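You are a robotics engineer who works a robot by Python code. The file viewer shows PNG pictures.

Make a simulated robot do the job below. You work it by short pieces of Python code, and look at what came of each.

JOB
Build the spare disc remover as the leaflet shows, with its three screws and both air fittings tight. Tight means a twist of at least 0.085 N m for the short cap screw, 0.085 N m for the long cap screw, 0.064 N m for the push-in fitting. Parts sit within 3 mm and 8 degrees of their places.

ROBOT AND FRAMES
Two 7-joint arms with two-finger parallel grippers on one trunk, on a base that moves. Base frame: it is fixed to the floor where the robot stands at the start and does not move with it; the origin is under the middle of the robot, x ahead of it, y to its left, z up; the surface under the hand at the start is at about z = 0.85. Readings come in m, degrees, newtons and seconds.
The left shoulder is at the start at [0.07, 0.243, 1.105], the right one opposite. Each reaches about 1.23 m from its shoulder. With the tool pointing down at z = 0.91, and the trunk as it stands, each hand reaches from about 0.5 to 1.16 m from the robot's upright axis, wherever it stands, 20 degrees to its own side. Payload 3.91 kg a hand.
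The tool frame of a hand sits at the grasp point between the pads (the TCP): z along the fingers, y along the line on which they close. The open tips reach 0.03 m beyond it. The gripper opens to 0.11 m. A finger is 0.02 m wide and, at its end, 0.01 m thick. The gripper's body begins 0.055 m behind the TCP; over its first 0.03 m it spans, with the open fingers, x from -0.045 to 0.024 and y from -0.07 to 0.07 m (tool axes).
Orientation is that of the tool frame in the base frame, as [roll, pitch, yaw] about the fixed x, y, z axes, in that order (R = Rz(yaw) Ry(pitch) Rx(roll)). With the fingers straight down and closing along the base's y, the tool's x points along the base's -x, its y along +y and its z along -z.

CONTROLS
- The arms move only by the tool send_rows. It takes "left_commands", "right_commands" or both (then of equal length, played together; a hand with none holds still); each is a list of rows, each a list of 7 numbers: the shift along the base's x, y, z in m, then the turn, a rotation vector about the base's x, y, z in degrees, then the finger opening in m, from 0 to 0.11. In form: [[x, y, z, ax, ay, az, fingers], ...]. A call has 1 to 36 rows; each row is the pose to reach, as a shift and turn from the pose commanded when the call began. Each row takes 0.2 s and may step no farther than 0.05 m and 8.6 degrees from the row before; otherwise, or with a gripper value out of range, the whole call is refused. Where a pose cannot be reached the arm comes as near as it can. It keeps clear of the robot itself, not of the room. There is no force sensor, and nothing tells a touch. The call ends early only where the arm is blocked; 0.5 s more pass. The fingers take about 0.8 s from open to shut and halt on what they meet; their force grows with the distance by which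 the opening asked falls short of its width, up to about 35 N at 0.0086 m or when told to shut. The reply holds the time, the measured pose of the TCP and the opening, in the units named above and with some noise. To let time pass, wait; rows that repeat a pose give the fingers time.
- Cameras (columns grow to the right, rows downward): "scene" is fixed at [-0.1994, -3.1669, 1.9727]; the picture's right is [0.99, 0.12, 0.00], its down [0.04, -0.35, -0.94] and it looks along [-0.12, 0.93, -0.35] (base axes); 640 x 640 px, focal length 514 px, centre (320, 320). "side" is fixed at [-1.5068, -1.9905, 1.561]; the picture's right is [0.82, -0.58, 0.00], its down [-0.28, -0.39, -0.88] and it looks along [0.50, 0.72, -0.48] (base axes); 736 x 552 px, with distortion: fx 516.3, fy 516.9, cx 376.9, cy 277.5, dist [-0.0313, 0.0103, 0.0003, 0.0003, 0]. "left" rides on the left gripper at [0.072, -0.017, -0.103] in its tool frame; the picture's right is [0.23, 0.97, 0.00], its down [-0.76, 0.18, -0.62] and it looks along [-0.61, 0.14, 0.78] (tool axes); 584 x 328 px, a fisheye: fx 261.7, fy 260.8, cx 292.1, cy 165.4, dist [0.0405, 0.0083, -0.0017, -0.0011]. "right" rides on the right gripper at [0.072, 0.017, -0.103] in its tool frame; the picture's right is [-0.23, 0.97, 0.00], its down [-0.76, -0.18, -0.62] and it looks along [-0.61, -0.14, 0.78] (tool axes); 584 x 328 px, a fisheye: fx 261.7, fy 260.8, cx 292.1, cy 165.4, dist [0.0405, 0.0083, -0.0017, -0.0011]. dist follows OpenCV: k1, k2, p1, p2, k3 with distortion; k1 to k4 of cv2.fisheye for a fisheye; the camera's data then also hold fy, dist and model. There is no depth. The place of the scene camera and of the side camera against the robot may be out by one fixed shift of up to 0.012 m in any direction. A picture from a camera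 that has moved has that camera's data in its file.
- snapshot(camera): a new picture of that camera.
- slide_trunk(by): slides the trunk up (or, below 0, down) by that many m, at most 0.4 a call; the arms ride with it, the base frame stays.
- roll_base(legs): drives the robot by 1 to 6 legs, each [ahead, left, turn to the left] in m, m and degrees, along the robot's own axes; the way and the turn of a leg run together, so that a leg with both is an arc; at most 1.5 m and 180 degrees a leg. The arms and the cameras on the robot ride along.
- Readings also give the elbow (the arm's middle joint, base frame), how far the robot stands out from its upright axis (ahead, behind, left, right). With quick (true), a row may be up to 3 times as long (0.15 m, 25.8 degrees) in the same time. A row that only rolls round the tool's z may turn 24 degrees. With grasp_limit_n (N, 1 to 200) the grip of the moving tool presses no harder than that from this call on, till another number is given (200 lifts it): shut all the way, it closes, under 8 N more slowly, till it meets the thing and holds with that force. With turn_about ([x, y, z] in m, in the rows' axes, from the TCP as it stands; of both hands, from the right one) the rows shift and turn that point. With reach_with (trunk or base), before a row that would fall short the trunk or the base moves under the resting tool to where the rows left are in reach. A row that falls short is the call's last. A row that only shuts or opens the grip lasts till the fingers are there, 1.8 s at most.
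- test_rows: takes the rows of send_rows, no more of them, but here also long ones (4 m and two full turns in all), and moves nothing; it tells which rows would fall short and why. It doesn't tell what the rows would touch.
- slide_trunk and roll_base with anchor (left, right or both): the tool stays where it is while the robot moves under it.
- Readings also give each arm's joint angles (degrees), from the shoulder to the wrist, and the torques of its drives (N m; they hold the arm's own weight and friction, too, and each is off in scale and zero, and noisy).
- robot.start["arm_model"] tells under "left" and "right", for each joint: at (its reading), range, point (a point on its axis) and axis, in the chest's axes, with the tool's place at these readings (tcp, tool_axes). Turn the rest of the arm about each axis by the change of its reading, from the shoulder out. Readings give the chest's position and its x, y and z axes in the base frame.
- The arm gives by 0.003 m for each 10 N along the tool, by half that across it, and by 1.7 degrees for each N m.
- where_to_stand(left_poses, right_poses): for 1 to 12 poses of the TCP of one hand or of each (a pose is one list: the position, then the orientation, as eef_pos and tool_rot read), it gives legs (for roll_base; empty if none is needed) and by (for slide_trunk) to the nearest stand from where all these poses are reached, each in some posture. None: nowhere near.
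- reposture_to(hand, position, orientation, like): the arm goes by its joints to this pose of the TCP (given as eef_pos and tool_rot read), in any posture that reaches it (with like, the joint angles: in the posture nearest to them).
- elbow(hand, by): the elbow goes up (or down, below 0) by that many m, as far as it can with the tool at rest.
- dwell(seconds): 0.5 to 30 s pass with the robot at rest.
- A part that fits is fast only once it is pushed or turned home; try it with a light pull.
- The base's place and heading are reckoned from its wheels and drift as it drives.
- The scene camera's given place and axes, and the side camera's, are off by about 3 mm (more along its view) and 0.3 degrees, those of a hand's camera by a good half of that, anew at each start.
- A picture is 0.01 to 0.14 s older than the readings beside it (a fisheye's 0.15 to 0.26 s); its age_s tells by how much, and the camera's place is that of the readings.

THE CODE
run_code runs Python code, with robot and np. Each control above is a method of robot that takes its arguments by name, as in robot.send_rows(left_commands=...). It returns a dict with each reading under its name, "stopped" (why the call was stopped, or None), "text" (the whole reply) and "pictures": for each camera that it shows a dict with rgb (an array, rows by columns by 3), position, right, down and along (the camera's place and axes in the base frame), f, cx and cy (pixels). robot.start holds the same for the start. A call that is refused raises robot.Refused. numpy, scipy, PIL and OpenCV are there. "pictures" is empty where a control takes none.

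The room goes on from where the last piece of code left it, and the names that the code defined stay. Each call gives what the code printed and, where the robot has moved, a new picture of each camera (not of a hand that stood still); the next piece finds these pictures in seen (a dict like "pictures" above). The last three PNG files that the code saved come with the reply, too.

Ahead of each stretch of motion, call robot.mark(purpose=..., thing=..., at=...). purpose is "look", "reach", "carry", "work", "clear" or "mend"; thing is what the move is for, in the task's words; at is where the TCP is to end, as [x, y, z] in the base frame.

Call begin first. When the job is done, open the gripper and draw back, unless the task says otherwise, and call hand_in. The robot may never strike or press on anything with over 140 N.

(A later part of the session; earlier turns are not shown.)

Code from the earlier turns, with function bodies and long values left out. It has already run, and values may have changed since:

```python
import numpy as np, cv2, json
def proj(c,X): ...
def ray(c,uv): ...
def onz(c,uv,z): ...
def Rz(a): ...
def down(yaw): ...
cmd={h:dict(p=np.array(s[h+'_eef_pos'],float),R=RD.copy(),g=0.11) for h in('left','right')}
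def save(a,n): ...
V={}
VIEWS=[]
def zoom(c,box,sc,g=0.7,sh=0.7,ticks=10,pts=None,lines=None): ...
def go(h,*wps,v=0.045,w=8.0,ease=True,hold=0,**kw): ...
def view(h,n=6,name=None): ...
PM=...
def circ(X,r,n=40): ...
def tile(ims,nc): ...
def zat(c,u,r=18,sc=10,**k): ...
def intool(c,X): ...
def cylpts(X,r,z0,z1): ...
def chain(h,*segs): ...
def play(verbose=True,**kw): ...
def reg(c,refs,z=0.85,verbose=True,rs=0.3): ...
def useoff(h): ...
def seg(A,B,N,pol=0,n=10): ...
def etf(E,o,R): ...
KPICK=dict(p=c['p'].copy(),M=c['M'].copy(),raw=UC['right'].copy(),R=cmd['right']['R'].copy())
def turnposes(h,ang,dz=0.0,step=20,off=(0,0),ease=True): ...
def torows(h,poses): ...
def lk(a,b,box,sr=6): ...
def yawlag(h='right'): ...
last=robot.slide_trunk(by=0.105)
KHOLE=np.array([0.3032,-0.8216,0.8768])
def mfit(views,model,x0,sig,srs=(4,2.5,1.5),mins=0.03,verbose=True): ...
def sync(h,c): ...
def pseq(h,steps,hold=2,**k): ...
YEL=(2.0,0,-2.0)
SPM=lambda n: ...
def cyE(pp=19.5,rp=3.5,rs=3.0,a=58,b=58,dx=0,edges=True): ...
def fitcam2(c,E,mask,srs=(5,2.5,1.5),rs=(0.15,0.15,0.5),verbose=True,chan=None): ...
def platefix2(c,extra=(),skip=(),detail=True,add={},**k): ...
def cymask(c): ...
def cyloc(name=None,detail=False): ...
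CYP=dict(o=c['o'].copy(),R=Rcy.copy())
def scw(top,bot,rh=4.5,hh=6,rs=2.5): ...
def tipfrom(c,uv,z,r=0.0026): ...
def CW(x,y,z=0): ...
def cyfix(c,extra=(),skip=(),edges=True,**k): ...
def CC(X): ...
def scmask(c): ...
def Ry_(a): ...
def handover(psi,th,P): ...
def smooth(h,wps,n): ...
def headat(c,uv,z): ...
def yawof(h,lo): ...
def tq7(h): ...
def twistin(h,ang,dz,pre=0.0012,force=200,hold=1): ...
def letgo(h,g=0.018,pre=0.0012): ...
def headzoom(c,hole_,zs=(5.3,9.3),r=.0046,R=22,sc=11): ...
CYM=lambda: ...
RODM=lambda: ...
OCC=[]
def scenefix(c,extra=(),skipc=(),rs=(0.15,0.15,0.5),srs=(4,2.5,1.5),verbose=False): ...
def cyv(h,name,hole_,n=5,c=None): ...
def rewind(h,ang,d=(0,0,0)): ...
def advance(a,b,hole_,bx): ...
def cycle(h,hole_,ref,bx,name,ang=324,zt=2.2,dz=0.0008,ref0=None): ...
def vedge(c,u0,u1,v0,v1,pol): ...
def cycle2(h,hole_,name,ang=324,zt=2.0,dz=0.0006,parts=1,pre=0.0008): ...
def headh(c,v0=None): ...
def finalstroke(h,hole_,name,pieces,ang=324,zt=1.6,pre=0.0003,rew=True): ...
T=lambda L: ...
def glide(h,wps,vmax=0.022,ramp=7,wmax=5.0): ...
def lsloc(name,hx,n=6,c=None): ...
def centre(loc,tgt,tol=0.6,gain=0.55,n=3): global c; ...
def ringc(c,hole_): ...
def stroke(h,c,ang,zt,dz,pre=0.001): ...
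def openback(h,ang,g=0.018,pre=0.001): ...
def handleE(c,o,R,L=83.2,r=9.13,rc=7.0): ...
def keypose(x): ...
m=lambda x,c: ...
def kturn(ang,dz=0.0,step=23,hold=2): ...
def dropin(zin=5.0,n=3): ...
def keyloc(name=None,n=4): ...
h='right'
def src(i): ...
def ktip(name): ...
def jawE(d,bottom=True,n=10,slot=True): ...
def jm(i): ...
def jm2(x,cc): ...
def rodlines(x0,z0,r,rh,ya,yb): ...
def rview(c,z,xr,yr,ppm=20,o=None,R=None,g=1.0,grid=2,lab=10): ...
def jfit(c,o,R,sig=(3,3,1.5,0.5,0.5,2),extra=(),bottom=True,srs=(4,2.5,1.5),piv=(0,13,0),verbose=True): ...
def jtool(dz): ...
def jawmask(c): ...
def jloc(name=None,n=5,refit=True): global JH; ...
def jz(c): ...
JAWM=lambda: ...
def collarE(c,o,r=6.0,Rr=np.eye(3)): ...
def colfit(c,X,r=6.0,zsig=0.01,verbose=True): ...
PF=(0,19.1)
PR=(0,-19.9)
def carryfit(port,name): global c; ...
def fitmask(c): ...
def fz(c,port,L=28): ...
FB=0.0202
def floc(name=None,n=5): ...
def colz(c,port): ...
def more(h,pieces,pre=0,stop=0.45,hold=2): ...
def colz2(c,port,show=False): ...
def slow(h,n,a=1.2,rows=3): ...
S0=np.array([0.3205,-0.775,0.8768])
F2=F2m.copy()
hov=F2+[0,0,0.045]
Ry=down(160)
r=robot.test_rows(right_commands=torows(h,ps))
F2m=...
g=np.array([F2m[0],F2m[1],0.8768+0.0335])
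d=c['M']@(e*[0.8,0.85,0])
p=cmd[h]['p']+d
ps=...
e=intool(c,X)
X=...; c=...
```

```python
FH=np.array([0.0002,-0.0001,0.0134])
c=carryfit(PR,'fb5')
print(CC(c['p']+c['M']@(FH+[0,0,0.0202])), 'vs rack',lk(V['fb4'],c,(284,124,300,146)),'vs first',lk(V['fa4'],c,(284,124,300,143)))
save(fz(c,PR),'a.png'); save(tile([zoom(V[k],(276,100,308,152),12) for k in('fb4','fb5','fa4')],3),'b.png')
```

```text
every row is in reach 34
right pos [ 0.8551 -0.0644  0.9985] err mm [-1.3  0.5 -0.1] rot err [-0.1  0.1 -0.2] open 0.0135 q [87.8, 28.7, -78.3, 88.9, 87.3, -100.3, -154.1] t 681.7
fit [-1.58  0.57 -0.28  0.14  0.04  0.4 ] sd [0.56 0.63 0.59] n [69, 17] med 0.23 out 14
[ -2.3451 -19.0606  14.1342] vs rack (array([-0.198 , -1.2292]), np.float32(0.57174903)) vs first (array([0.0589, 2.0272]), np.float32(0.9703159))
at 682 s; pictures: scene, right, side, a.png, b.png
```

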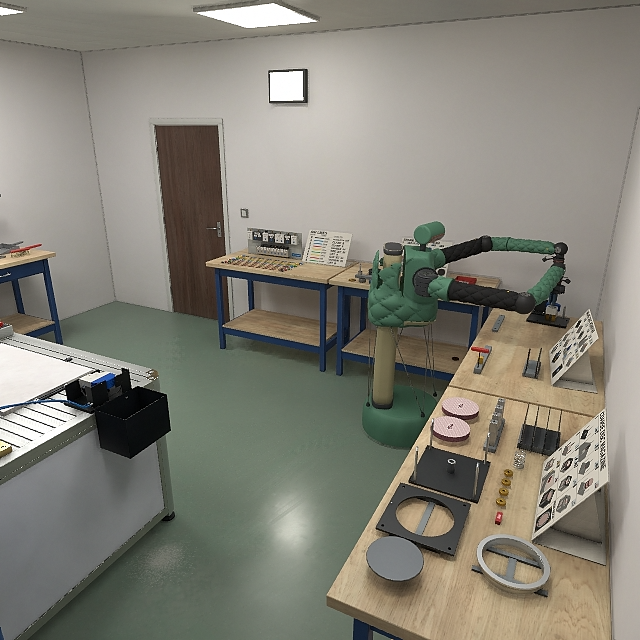

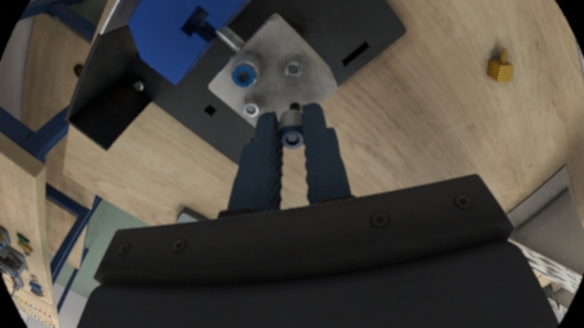

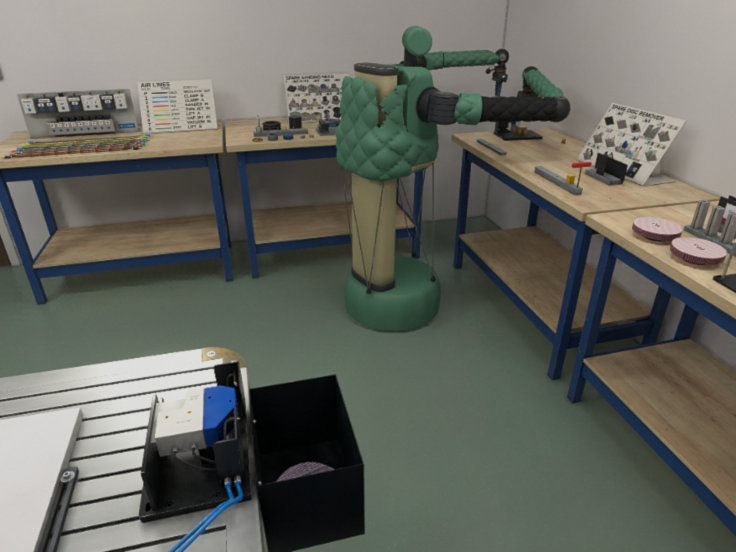

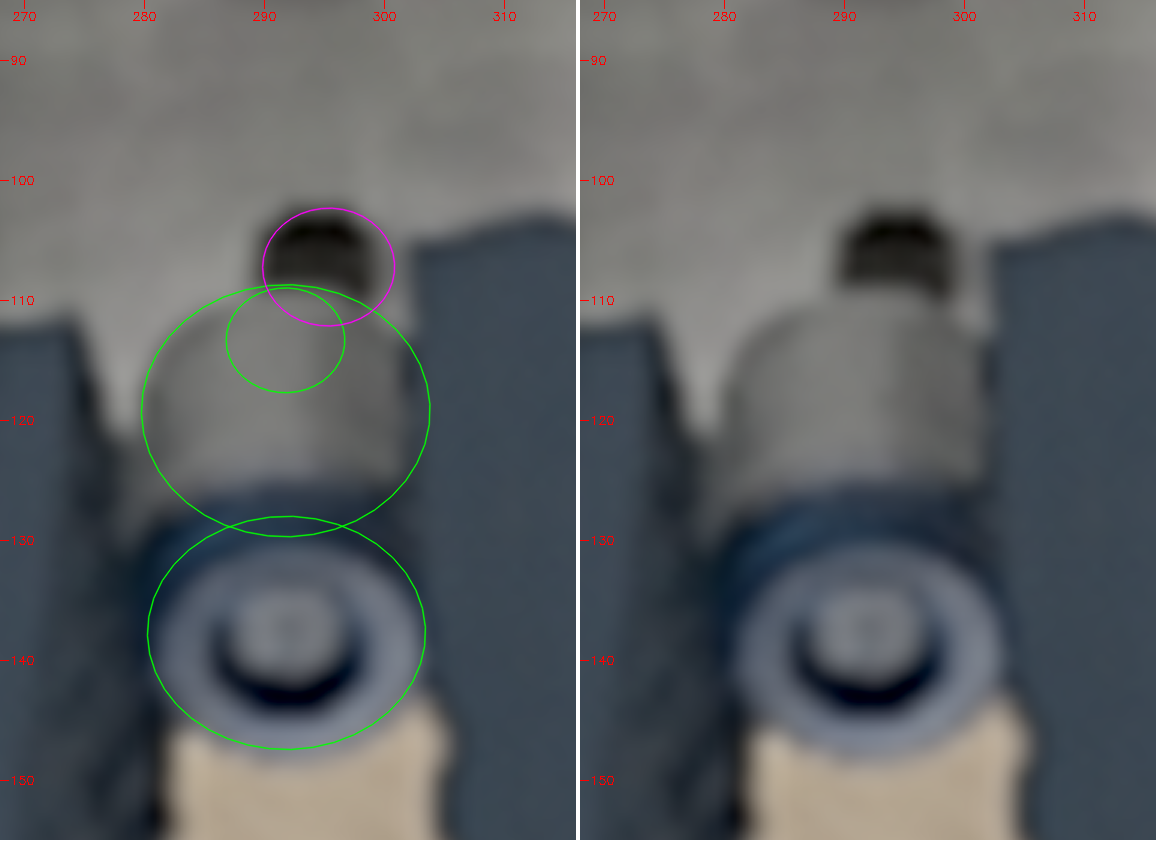

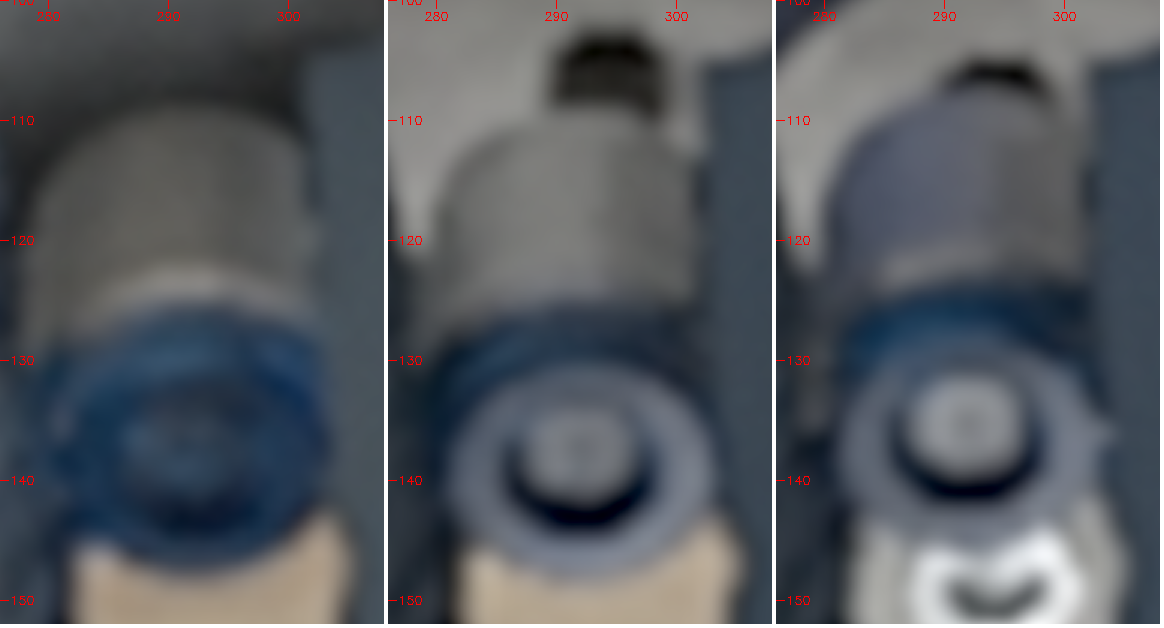

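```python
Q=CC(onz(c,(294.3,106.9),CYP['o'][2])[0]); print(Q)
tg=(np.array(PR)+Q[:2])/2+0.25*(Q[:2]-np.array(PR))
FREF=V['fb5']; t=CC(c['p']+c['M']@(FH+[0,0,FB]))
pseq(h,[(((tg[0]-t[0])*.6,(tg[1]-t[1])*.6,8.6-t[2]),2.5)],verbose=False)
t,ok=centre(floc,tg,0.6,0.55,2); print(ok,tg)
if ok:
    pseq(h,[(((tg[0]-t[0])*.4,(tg[1]-t[1])*.4,3.5-t[2]),1.5),(((tg[0]-t[0])*.4,(tg[1]-t[1])*.4,-0.2-t[2]),2)],verbose=False)
    c,t=floc('fb6')
save(fz(c,PR,26),'a.png')
```

```text
[ -0.2942 -19.263    0.    ]
fit [-1.96  0.11 -0.83  0.1   0.03  0.25] sd [0.48 0.62 0.51] n [70, 15] med 0.19 out 7
  body bottom [ -0.05 -20.79   9.28] px [0.04 0.02] tq1 56.7 tq7 -0.03
fit [-2.64 -0.11  0.09  0.08  0.06  0.31] sd [0.51 0.64 0.51] n [66, 12] med 0.18 out 7
  body bottom [ -0.18 -19.84   8.56] px [0.07 0.05] tq1 56.21 tq7 0.05
True [ -0.2206 -19.4223]
fit [-2.5  -1.22 -0.8   0.14 -0.01  0.49] sd [0.51 0.59 0.5 ] n [64, 17] med 0.18 out 11
  body bottom [ -0.47 -19.79   1.05] px [0.19 1.13] tq1 56.05 tq7 -0.17
at 685 s; pictures: scene, right, side, a.png
```

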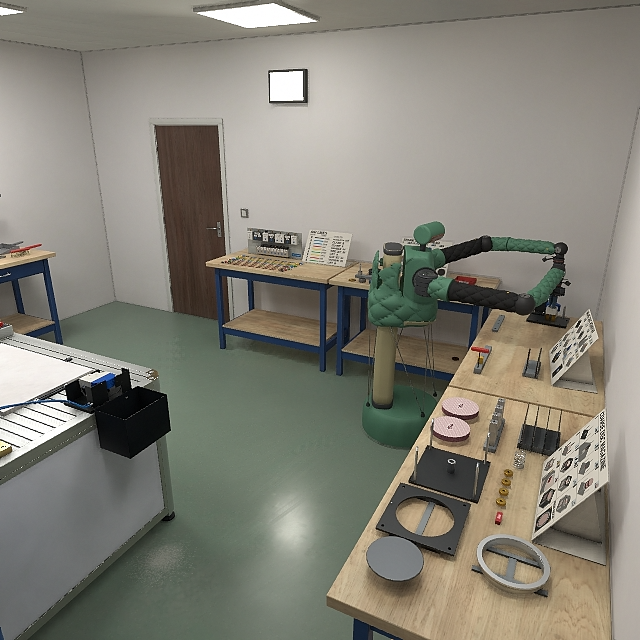

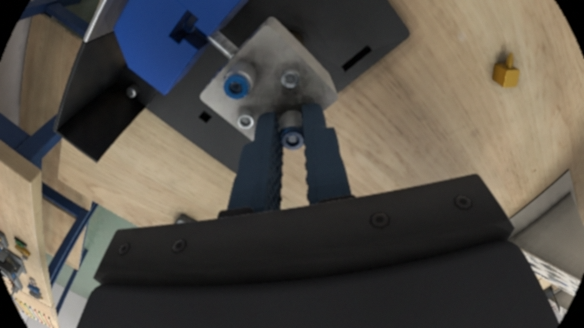

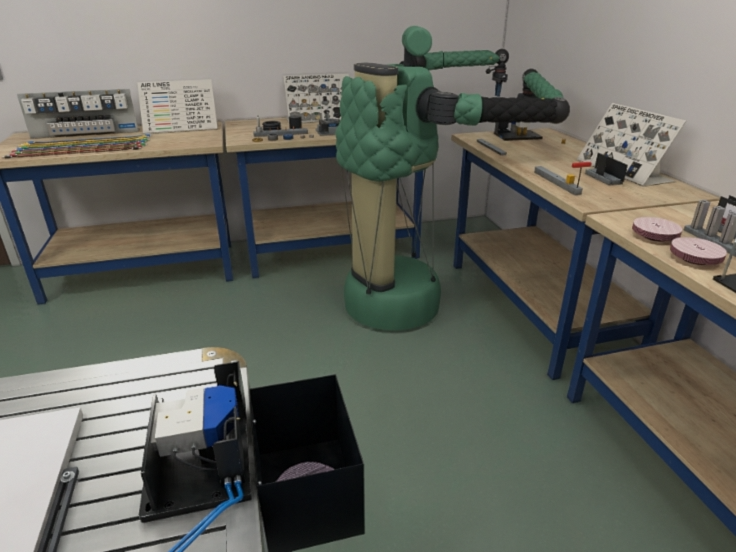

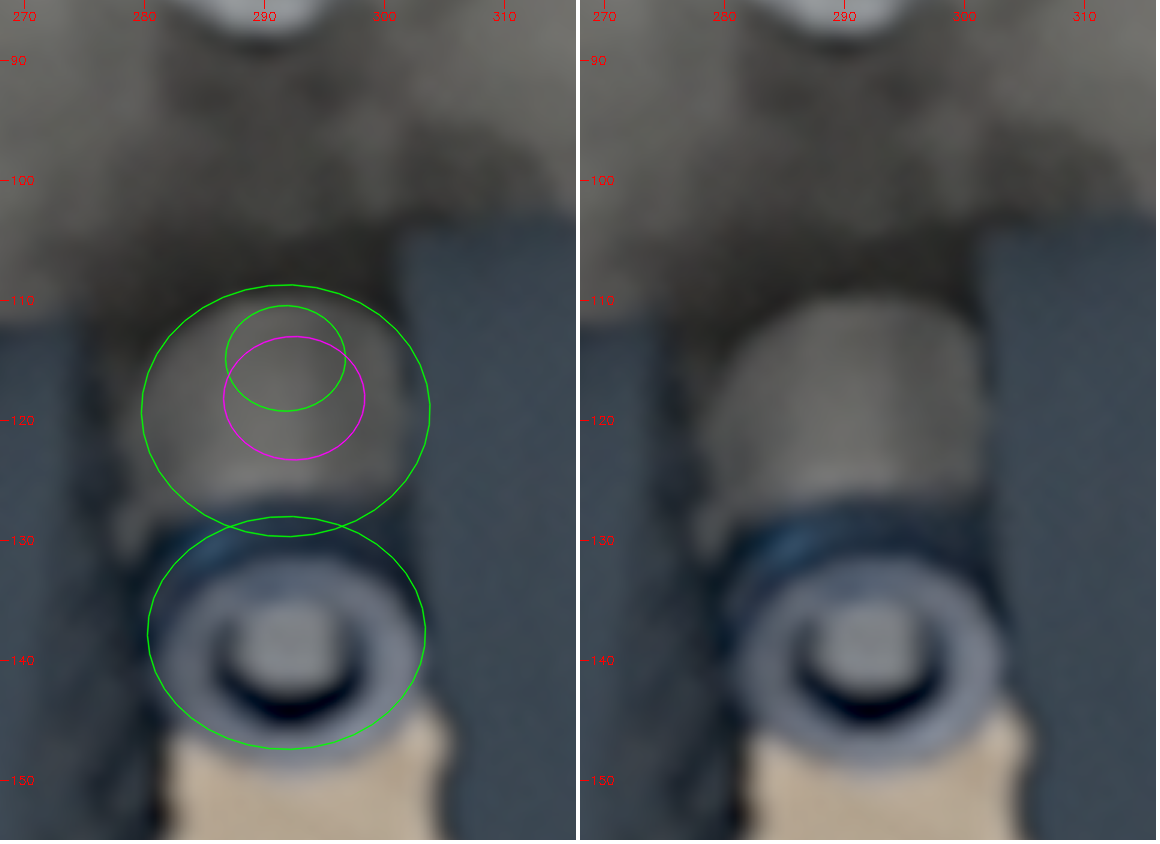

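```python
robot.mark(purpose='work',thing='push-in fitting 2 (screw in)',at=list(map(float,CW(*PR,35))))
print(colz2(V['fb6'],PR).shape)
ps=turnposes(h,-20,-0.0012,step=10,ease=False); play(right=ps,verbose=False)
S0_=slow(h,4)
ps=turnposes(h,-(317-20-14.4),-0.0006,step=23); play(right=ps+[ps[-1]]*2,verbose=False)
print('q7',last['right_joint angles'][6],'lag',yawlag(h),'grip',last['right_opening'],last['stopped'])
c,t=floc('fb7'); save(tile([colz2(V[k],PR) for k in('fb6','fb7')],2),'a.png')
```

```text
fb6 q7 -154.5 shift [0.25 0.62 0.41] collar z 23.51 far res 0.25 near res 0.45 48
(364, 364, 3)
[[-0.25, 0.3, 0.8], [-0.23, 0.2, 0.8], [-0.13, 0.3, 0.8], [0.02, -0.1, 0.9]] mean [-0.148  0.175  0.825]
q7 161.6 lag (np.float64(0.33), np.float64(0.2)) grip 0.0134 None
fit [-1.93  0.23  0.67  0.1   0.13  0.7 ] sd [0.38 0.58 0.31] n [111, 22] med 0.19 out 2
  body bottom [ -0.54 -19.36   0.38] px [-1.36  2.88] tq1 56.9 tq7 -0.04
fb6 q7 -154.5 shift [0.25 0.62 0.41] collar z 23.51 far res 0.25 near res 0.45 48
fb7 q7 161.6 shift [-0.04  1.17  0.18] collar z 22.58 far res 0.00 near res 0.00 80
at 693 s; pictures: scene, right, side, a.png
```

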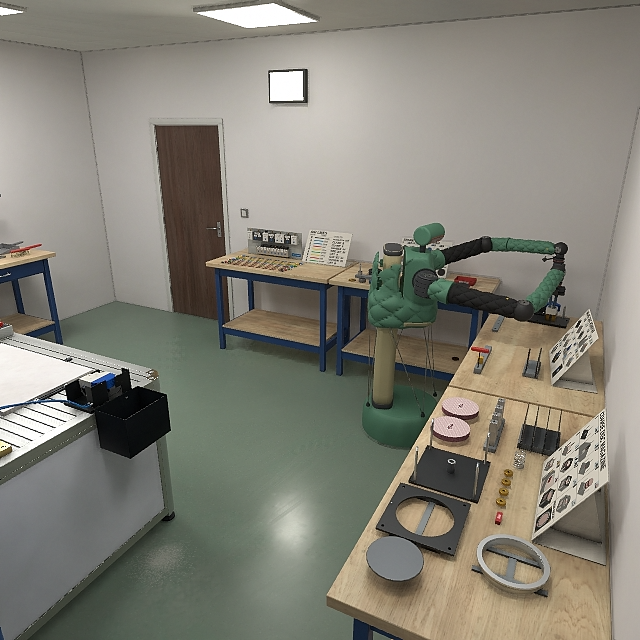

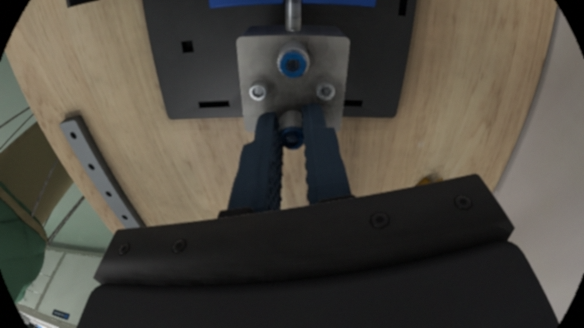

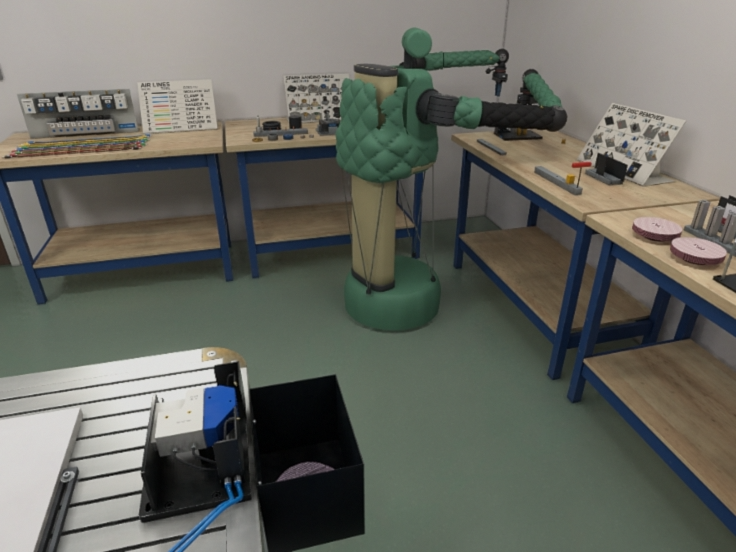

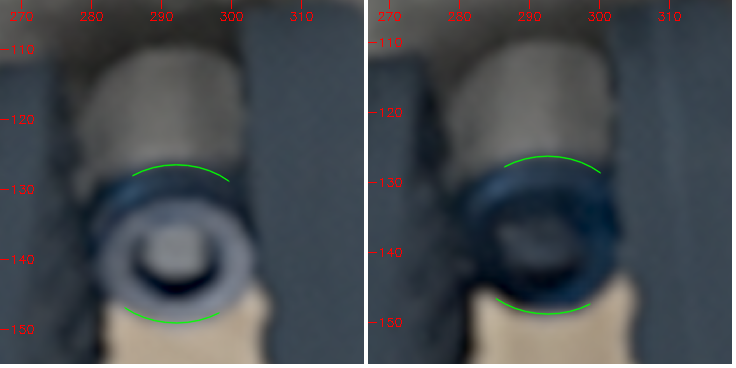

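```python
def openback(h,ang,g=0.018,pre=0.001):
    go(h,(cmd[h]['p']+[0,0,pre],None,g),hold=1 if pre>0.003 else 0,verbose=False); rewind(h,ang)
openback(h,317,0.021,0.0050); c=cyv(h,'fb8',PR,4); colz2(c,PR)
for k in('fb9','fb10'):
    if np.hypot(*c['t'][:2])<2.6 and c['t'][2]>6.3:
        stroke(h,c,317,7.6,0.0008); openback(h,317,0.021,0.0018); c=cyv(h,k,PR,4); colz2(c,PR)
    else: print('off',c['t']); break
```

```text
fit [-3.36 -1.97 -1.12  0.2   0.04  0.23] sd [0.51 0.51 0.52] n [64, 18] med 0.27 out 9
   tips [-1.15  0.13  7.59] q7 -154.8 t 697.1
fb8 q7 -154.8 shift [-0.29  0.25 -0.2 ] collar z 23.01 far res 0.10 near res 0.00 51
   grip 0.0132 0.0132 tq7 -0.12 lag (np.float64(0.02), np.float64(0.0)) q7 162.0 stopped None
fit [-1.95 -0.19 -1.4   0.11 -0.04  0.26] sd [0.48 0.57 0.49] n [65, 17] med 0.2 out 14
   tips [1.19 0.56 7.23] q7 -154.9 t 706.0
fb9 q7 -154.9 shift [0.11 0.71 0.16] collar z 22.02 far res 0.10 near res 0.20 49
   grip 0.0136 0.0136 tq7 -0.11 lag (np.float64(-0.33), np.float64(-0.3)) q7 162.6 stopped None
fit [-1.56  0.18 -0.45  0.05 -0.02  0.22] sd [0.53 0.63 0.49] n [64, 11] med 0.15 out 5
   tips [0.25 0.62 7.73] q7 -154.5 t 714.3
fb10 q7 -154.5 shift [ 0.    0.93 -0.04] collar z 20.90 far res 0.35 near res 1.00 46
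at 714 s; pictures: scene, right, side
```

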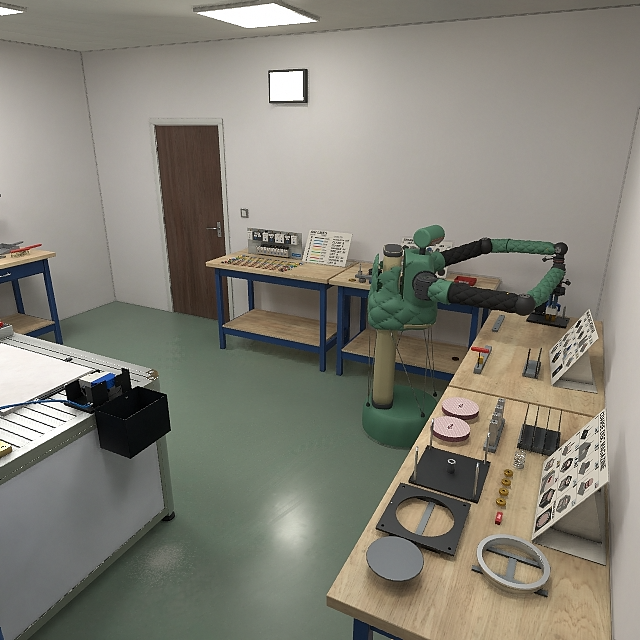

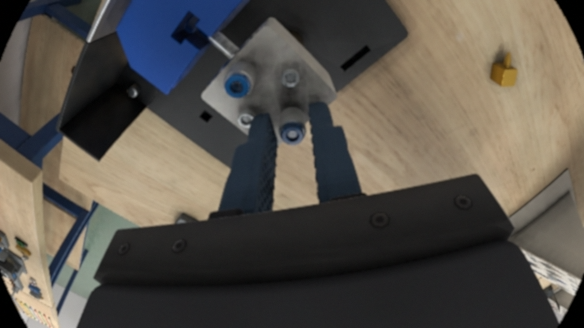

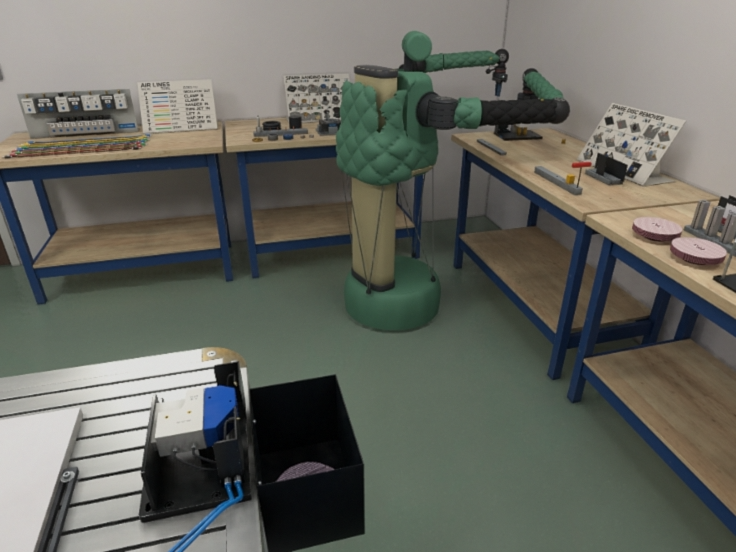

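```python
stroke(h,c,295,7.6,0.0004)
S2_=slow(h,6)
last=robot.dwell(seconds=0.5)
c=cyv(h,'fb11',PR,5); save(tile([colz2(V[k],PR) for k in('fb7','fb11')],2),'a.png')
```

```text
grip 0.0136 0.0136 tq7 0.24 lag (np.float64(0.04), np.float64(-0.0)) q7 140.2 stopped None
[[-0.03, 0.4, 0.7], [-0.13, -0.2, 0.9], [0.02, -0.1, 0.8], [0.17, 0.3, 0.8], [0.11, 0.3, 0.9], [-0.04, 0.2, 0.8]] mean [0.017 0.15  0.817]
fit [-2.15 -0.8   0.22  0.06  0.09  0.28] sd [0.39 0.6  0.32] n [111, 20] med 0.28 out 0
   tips [-0.4   0.52  6.28] q7 161.7 t 723.9
fb7 q7 161.6 shift [-0.04  1.17  0.18] collar z 22.58 far res 0.00 near res 0.00 80
fb11 q7 161.7 shift [-0.04  1.43  0.3 ] collar z 20.22 far res 0.15 near res 0.10 83
at 724 s; pictures: scene, right, side, a.png
```

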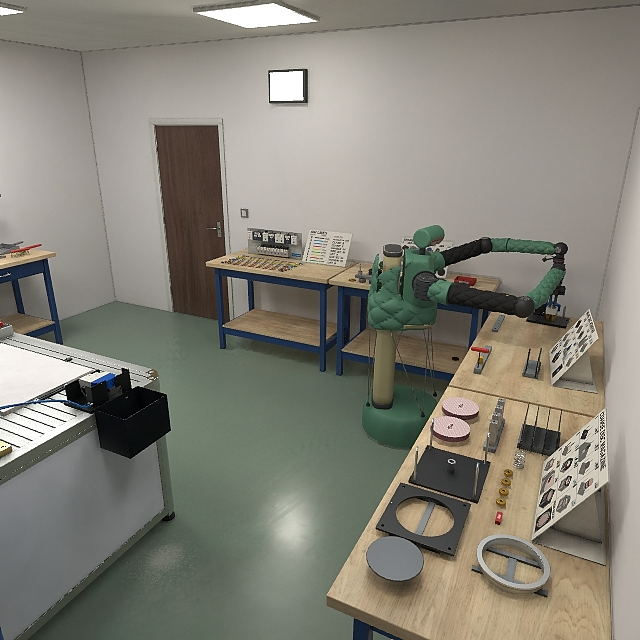

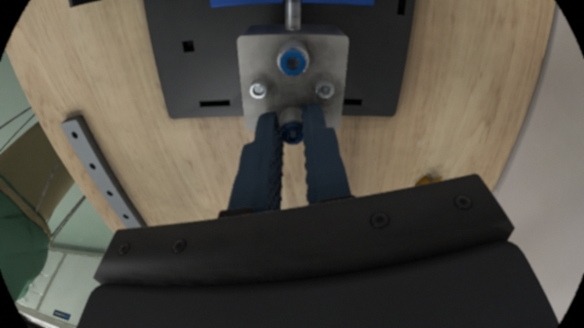

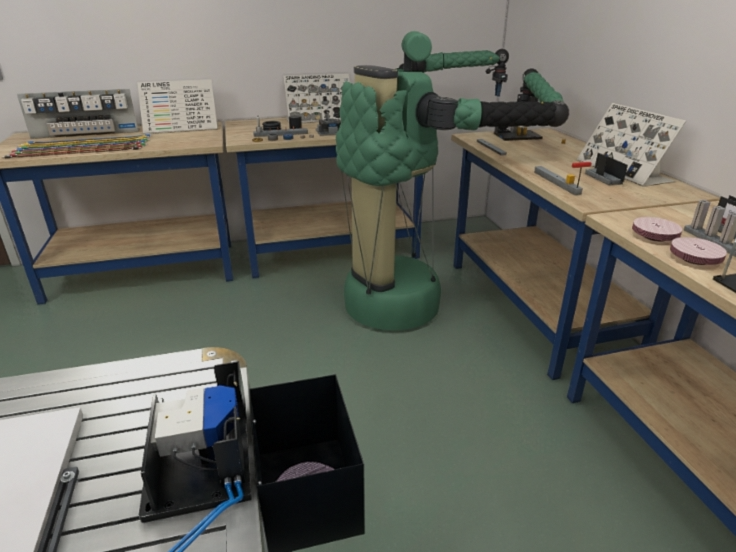

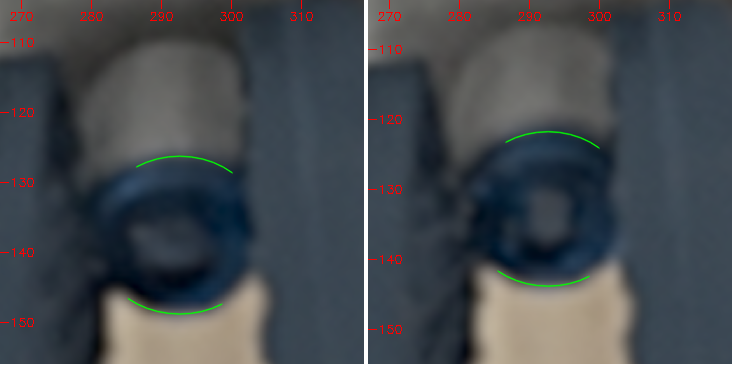

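```python
openback(h,117,0.021,0.0024)
go(h,(cmd[h]['p']-[0,0,0.0006],None,0.0),hold=0,grasp_limit_n=200,verbose=False,ease=False,v=0.01); print(last['right_opening'])
ps=turnposes(h,-106,-0.0006,step=22); play(right=ps,verbose=False); print(tq7(h))
S3_=slow(h,3)
last=robot.dwell(seconds=0.5)
c=cyv(h,'fb12',PR,5); save(tile([colz2(V[k],PR) for k in('fb11','fb12')],2),'a.png')
OCC_=OCC; OCC=OCC[:1]
for k in('fb7','fb11','fb12'): colz2(V[k],PF)
OCC=OCC_
```

```text
0.0138
0.11
[[-0.1, 0.2, 0.8], [0.02, 0.2, 0.9], [0.19, -0.2, 1.0]] mean [0.037 0.066 0.9  ]
fit [-1.76 -0.77  0.58  0.02  0.04  0.24] sd [0.39 0.6  0.32] n [109, 21] med 0.19 out 3
   tips [-0.24 -0.15  8.02] q7 161.9 t 732.5
fb11 q7 161.7 shift [-0.04  1.43  0.3 ] collar z 20.22 far res 0.15 near res 0.10 83
fb12 q7 161.9 shift [0.02 1.27 0.29] collar z 20.21 far res 0.00 near res -0.20 85
fb7 q7 161.6 shift [-0.03  1.16  0.13] collar z 21.91 far res 0.00 near res -1.95 85
fb11 q7 161.7 shift [-0.04  1.42  0.32] collar z 25.18 far res -2.00 near res -0.10 84
fb12 q7 161.9 shift [0.01 1.24 0.26] collar z 22.24 far res -0.05 near res -1.45 85
at 732 s; pictures: scene, side, a.png
```

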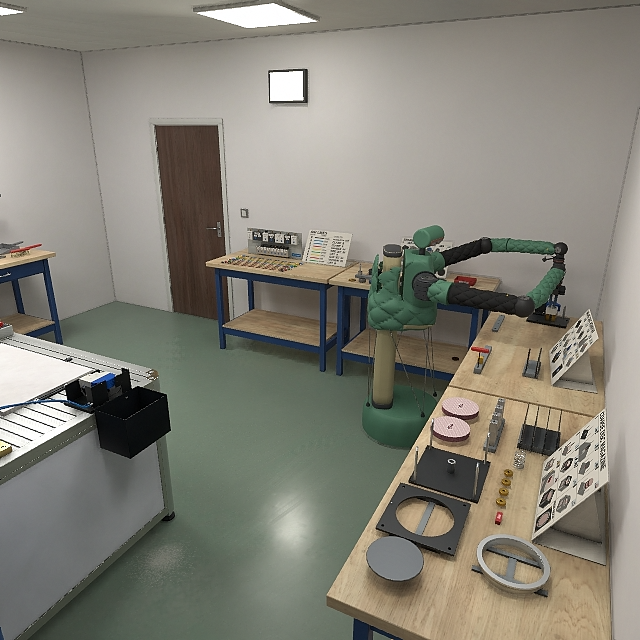

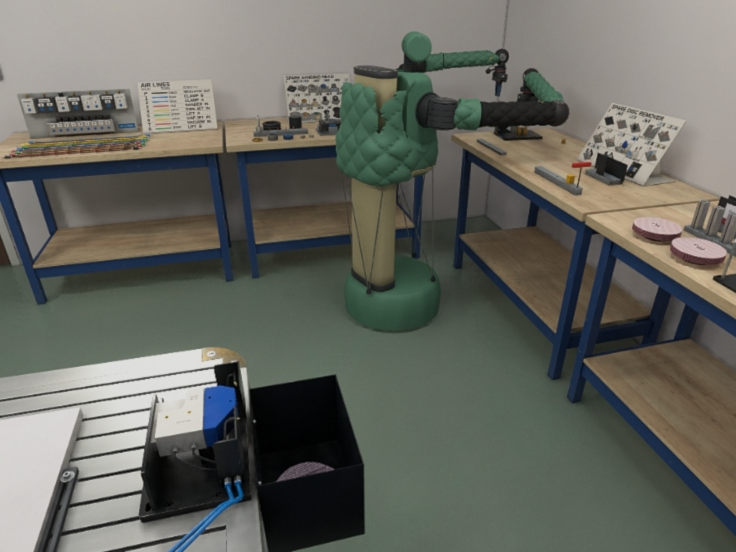

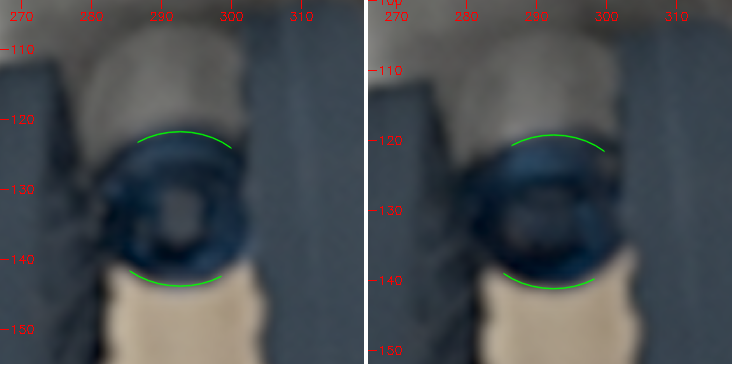

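```python
def boxsil(c,o,R,a,b,H,pol=-1,n=8,ch=0.0,m=1.5):
    """silhouette edges of a box a x b x H (mm) standing on o"""
    q=(c['position']-o)@R*1e3; lo=np.array([-a/2,-b/2,0]); hi=np.array([a/2,b/2,H]); E=[]
    for ax in range(3):
        i,j=[k for k in range(3) if k!=ax]
        for si in(-1,1):
            for sj in(-1,1):
                P=np.zeros(3); P[i]=hi[i] if si>0 else lo[i]; P[j]=hi[j] if sj>0 else lo[j]
                vi=(q[i]-P[i])*si>0; vj=(q[j]-P[j])*sj>0
                if vi==vj: continue
                d=P-q; N=np.zeros(3); N[i],N[j]=d[j],-d[i]; N/=np.linalg.norm(N); N*=np.sign(N[i]*si+N[j]*sj)
                P=P.copy(); P[i]-=si*ch; P[j]-=sj*ch; P+=N*ch
                A=P.copy(); B=P.copy(); A[ax]=lo[ax]+m; B[ax]=hi[ax]-m; E.append(seg(A,B,N,pol,n))
    return etf(np.vstack(E),o,R)
ks=['fa1','fa3','fb1','fb2','fb4','lt3']
def sm(x,c): return boxsil(c,np.array([x[0],x[1],876.8])*1e-3,Rz(x[2]),x[3],x[4],x[5],ch=1.0)
def sm_(x,c,ref={}):
    return sm(x,c)
SX=mfit([(V[k],None,YEL) for k in ks],sm,[321.5,-772.3,70,20,26,32],[3,3,3,2,2,2],srs=(4,2.5,1.5))
ims=[]
for k in ks:
    c=V[k]; d=np.linalg.norm(c['position']-S0); r=int(0.03/d*262)+6
    ims.append(zat(c,S0+[0,0,0.018],r,200/r,pts=sm(SX,c)[:,:3]))
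save(tile(ims,3),'a.png')
# leaflet's top view against the plate's own outline
c=V['l3']; save(zoom(c,(78,25,135,115),12),'b.png')
```

```text
mfit [ 321.45 -771.21   69.79   20.87   24.85   34.38] 
  sd [0.05 0.03 0.23 0.06 0.07 0.1 ] n [47, 48, 35, 42, 39, 48] med 0.19 out 28
at 732 s; pictures: a.png, b.png
```

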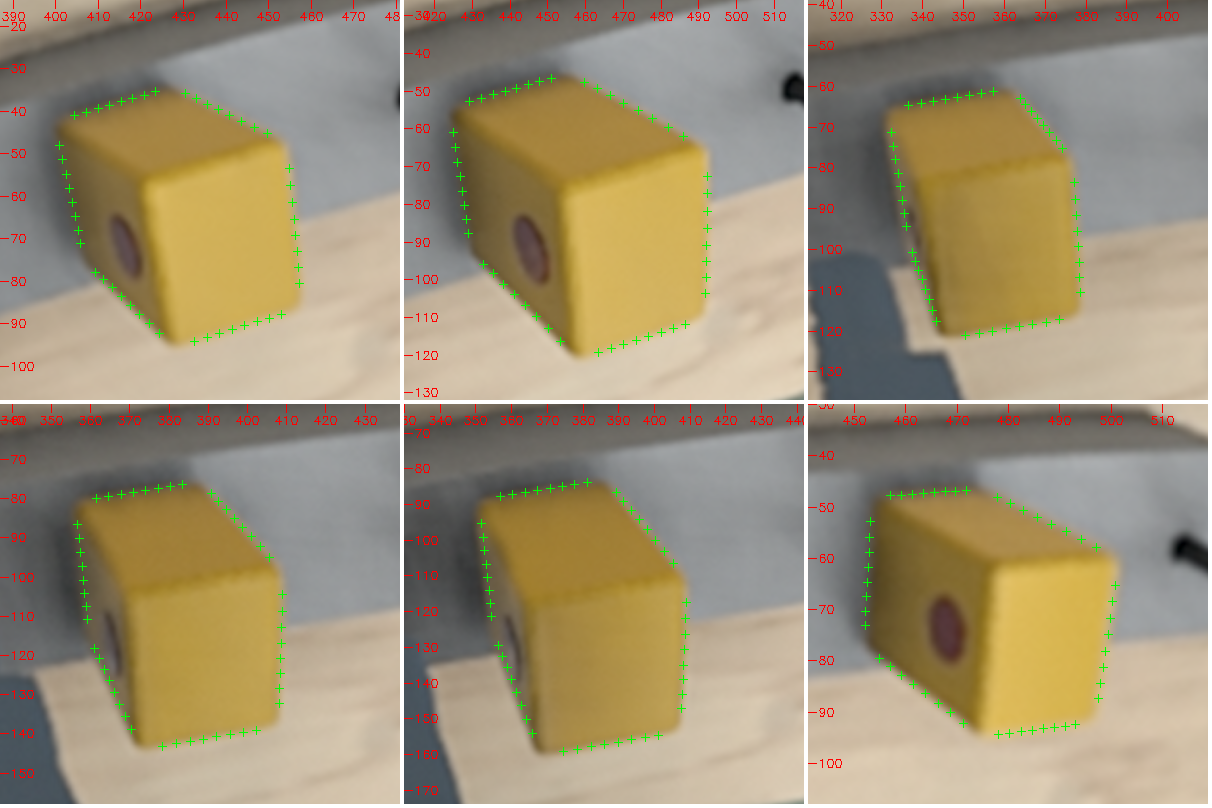

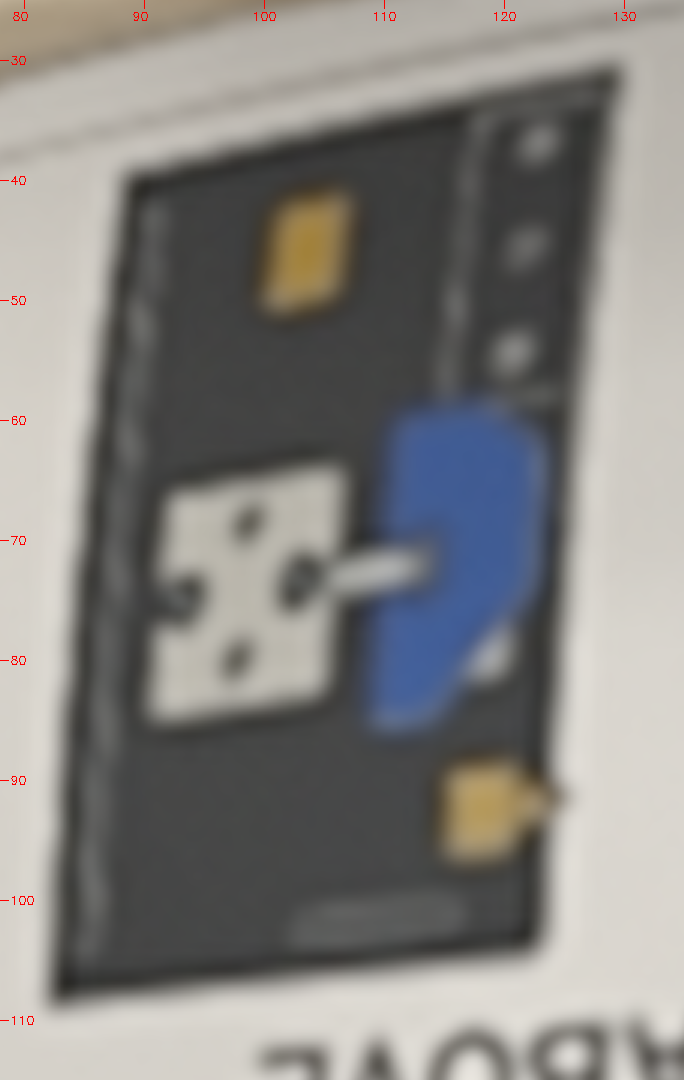

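```python
c=V['l3']
def nrm(uv):
    d=ray(c,uv); m=ray(c,(105,70))[0]; e1=np.cross(m,[0,0,1.]); e1/=np.linalg.norm(e1); e2=np.cross(m,e1); return np.c_[d@e1/(d@m),d@e2/(d@m)].astype(np.float32)
Hm=cv2.getPerspectiveTransform(nrm([(88.3,39.3),(130,30.2),(123,104.2),(82.2,109)]),np.float32([(-18.1,-143),(-18.1,23.5),(209.7,23.5),(209.7,-143)]))
f=lambda uv: cv2.perspectiveTransform(nrm(uv)[None],Hm)[0]
for n_,u in dict(sensor=(103.5,46),cyl=(98.3,74.4),noz=(118.2,92.5),noztip=(125.5,91.4),d1=(122.8,36.8),d3=(120.8,54.5),gL0=(91.2,41.5),gL1=(85.5,105),gS0=(102.5,102.6),gS1=(116.8,101)).items(): print(n_,np.round(f([u])[0],1))
print(PM)
N0=np.array([0.95,-0.265,0.86]); L=[]
for i,c in enumerate(VIEWS):
    if 'raw' not in c: continue
    u=proj(c,N0)[0]; d=np.linalg.norm(c['position']-N0)
    if 15<u[0]<570 and 12<u[1]<170 and (N0-c['position'])@c['along']>0.02 and c['name']: L.append((round(d,3),c['name'],np.round(u).tolist()))
L.sort(); print(L[:30])
ks=['fb6','fb10','lw2','fa5','fa4L','lu6']
save(tile([zat(V[k],N0,22,9) for k in ks],3),'a.png')
```

```text
sensor [ 17.  -72.6]
cyl [106.9 -81.6]
noz [172.8   3.2]
noztip [172.1  30.2]
d1 [-0.7 -0.3]
d3 [55.8  0.6]
gL0 [  -7.9 -128.5]
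gL1 [ 198.3 -128.8]
gS0 [197.7 -56.6]
gS1 [198.   -0.4]
{'d1': (0, 0), 'sc': (28, 0), 'd2': (56, 0), 'd3': (92, -12), 'd4': (124, -12), 's1': (90, -81), 's2': (126, -81), 'sq': (18, -72), 'slotA': (34, -129), 'slotB': (158, -129), 'slotC': (198, -30)}
[(np.float64(0.253), 'bk3', [111.0, 84.0]), (np.float64(0.254), 'bk2', [110.0, 84.0]), (np.float64(0.281), 'bk1', [138.0, 45.0]), (np.float64(0.321), 'fb6', [502.0, 74.0]), (np.float64(0.322), 'fb9', [500.0, 74.0]), (np.float64(0.323), 'fb10', [500.0, 73.0]), (np.float64(0.324), 'fb8', [501.0, 74.0]), (np.float64(0.324), 'lw4', [496.0, 102.0]), (np.float64(0.325), 'lw2', [495.0, 103.0]), (np.float64(0.326), 'lt11', [498.0, 96.0]), (np.float64(0.326), 'lw3', [495.0, 103.0]), (np.float64(0.327), 'lt12', [499.0, 97.0]), (np.float64(0.327), 'lw1', [494.0, 100.0]), (np.float64(0.329), 'lw0', [494.0, 102.0]), (np.float64(0.331), 'fb5', [496.0, 69.0]), (np.float64(0.344), 'lt10', [483.0, 84.0]), (np.float64(0.347), 'fa14', [508.0, 99.0]), (np.float64(0.348), 'fa5', [509.0, 98.0]), (np.float64(0.348), 'fa7', [509.0, 97.0]), (np.float64(0.349), 'fa9', [509.0, 99.0]), (np.float64(0.356), 'fa4', [504.0, 95.0]), (np.float64(0.376), 'lt9', [465.0, 73.0]), (np.float64(0.38), 'lt8', [462.0, 70.0]), (np.float64(0.388), 'lt7', [461.0, 70.0]), (np.float64(0.396), 'ls5', [455.0, 65.0]), (np.float64(0.403), 'kc5', [450.0, 69.0]), (np.float64(0.409), 'kc4', [449.0, 67.0]), (np.float64(0.44), 'k5', [549.0, 72.0]), (np.float64(0.466), 'f8', [25.0, 150.0]), (np.float64(0.467), 'f11', [25.0, 149.0])]
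at 732 s; pictures: a.png
```

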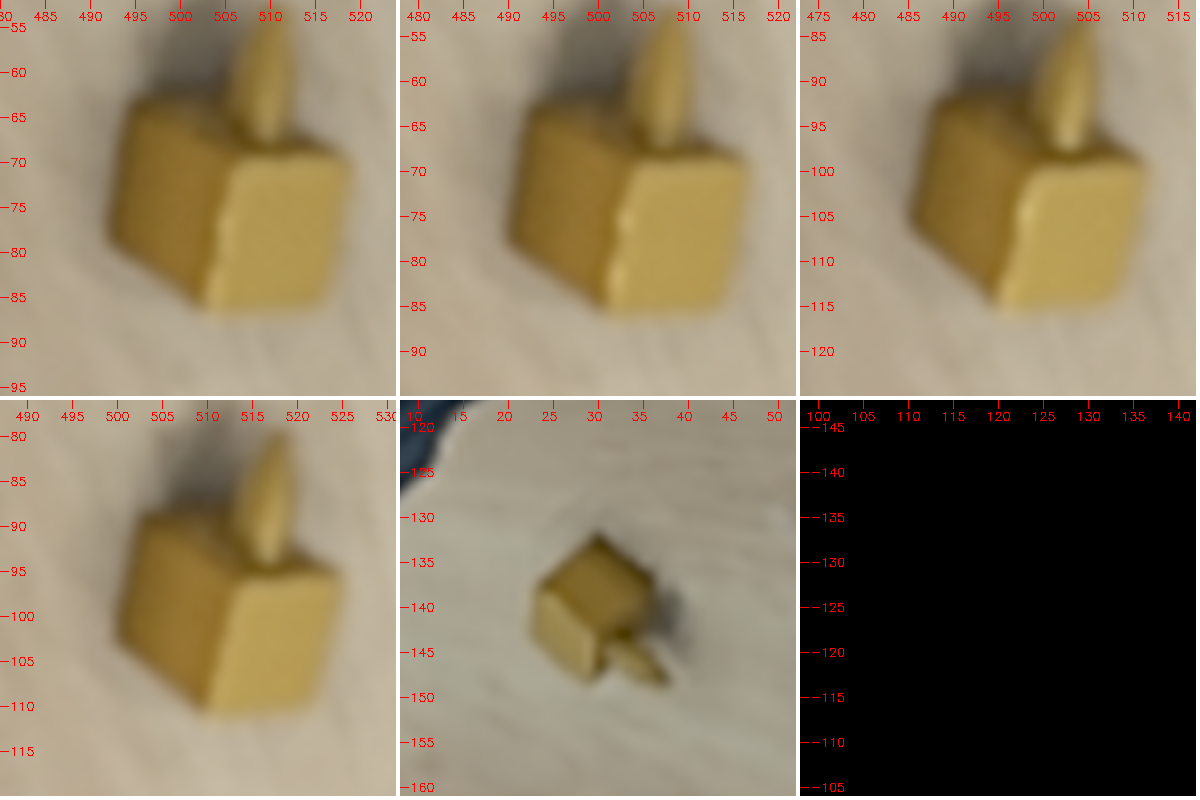

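```python
robot.mark(purpose='clear',thing='push-in fitting 2',at=list(map(float,cmd[h]['p']+[0,0,0.04])))
letgo(h,0.024,0.0012)
OCC.append(cylpts(CW(*PR),0.008,CYP['o'][2],CYP['o'][2]+0.022)); SKIP=('s1','s2','pf','pr')
SO=np.array([SX[0],SX[1],876.8])*1e-3; SD=(20.5,25.0,34.3); SY=69.85
useoff(h); p=cmd[h]['p'].copy(); hov=SO+[0,0,0.0343+0.05]; Ry=down(SY)
robot.mark(purpose='reach',thing='yellow sensor',at=list(map(float,SO+[0,0,0.046])))
psA=chain(h,([(p+[0,0,0.019],None,None)],dict(v=0.019,ease=False))); sv=dict(cmd[h]); cmd[h]=dict(p=psA[-1][0],R=psA[-1][1],g=psA[-1][2])
ps=glide(h,[(p+[-0.01,-0.015,0.045],down(-97),None),((0.60,-0.38,1.02),down(-12),0.035),(hov+[0.03,0.07,0.025],down(65),0.04),(hov+[0.003,0.008,0.006],Ry,None),(hov,None,None)],0.046,4,wmax=8.2); cmd[h]=sv; ps=psA+ps
r=robot.test_rows(right_commands=torows(h,ps)); print(r['text'][:300],len(ps))
if 'every row' in r['text']:
    play(right=ps+[ps[-1]]*2)
    c=view('right',8,'se1'); reg(c,[V['k1'],V['k3'],V['kd1'],V['kc1']],0.85)
    save(zoom(c,(220,10,380,160),6,pts=boxsil(c,SO,Rz(SY),*SD,ch=1)[:,:3]),'a.png')
```

```text
every row is in reach 29
right pos [ 0.3232 -0.7727  0.9626] err mm [ 1.8 -1.5  1.5] rot err [-0.   0.2 -0.2] open 0.0404 q [77.3, 122.4, -77.1, 120.2, 96.7, -88.1, -71.3] t 740.4
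cam-tool [ 0.324  -0.7723  0.9619] vs reading mm [ 0.8  0.4 -0.7] vs cmd [ 2.5 -1.   0.8] rot [ 0.02  0.15 -0.18]
reg [-0.89  0.57 -0.15 -0.06 -0.12  0.09] sd [0.04 0.09 0.1 ] n 241 rms 0.57 tool [ 0.3232 -0.7717  0.9618] true-raw [ 362.3 -658.8 1060.5]
at 740 s; pictures: scene, right, side, a.png
```

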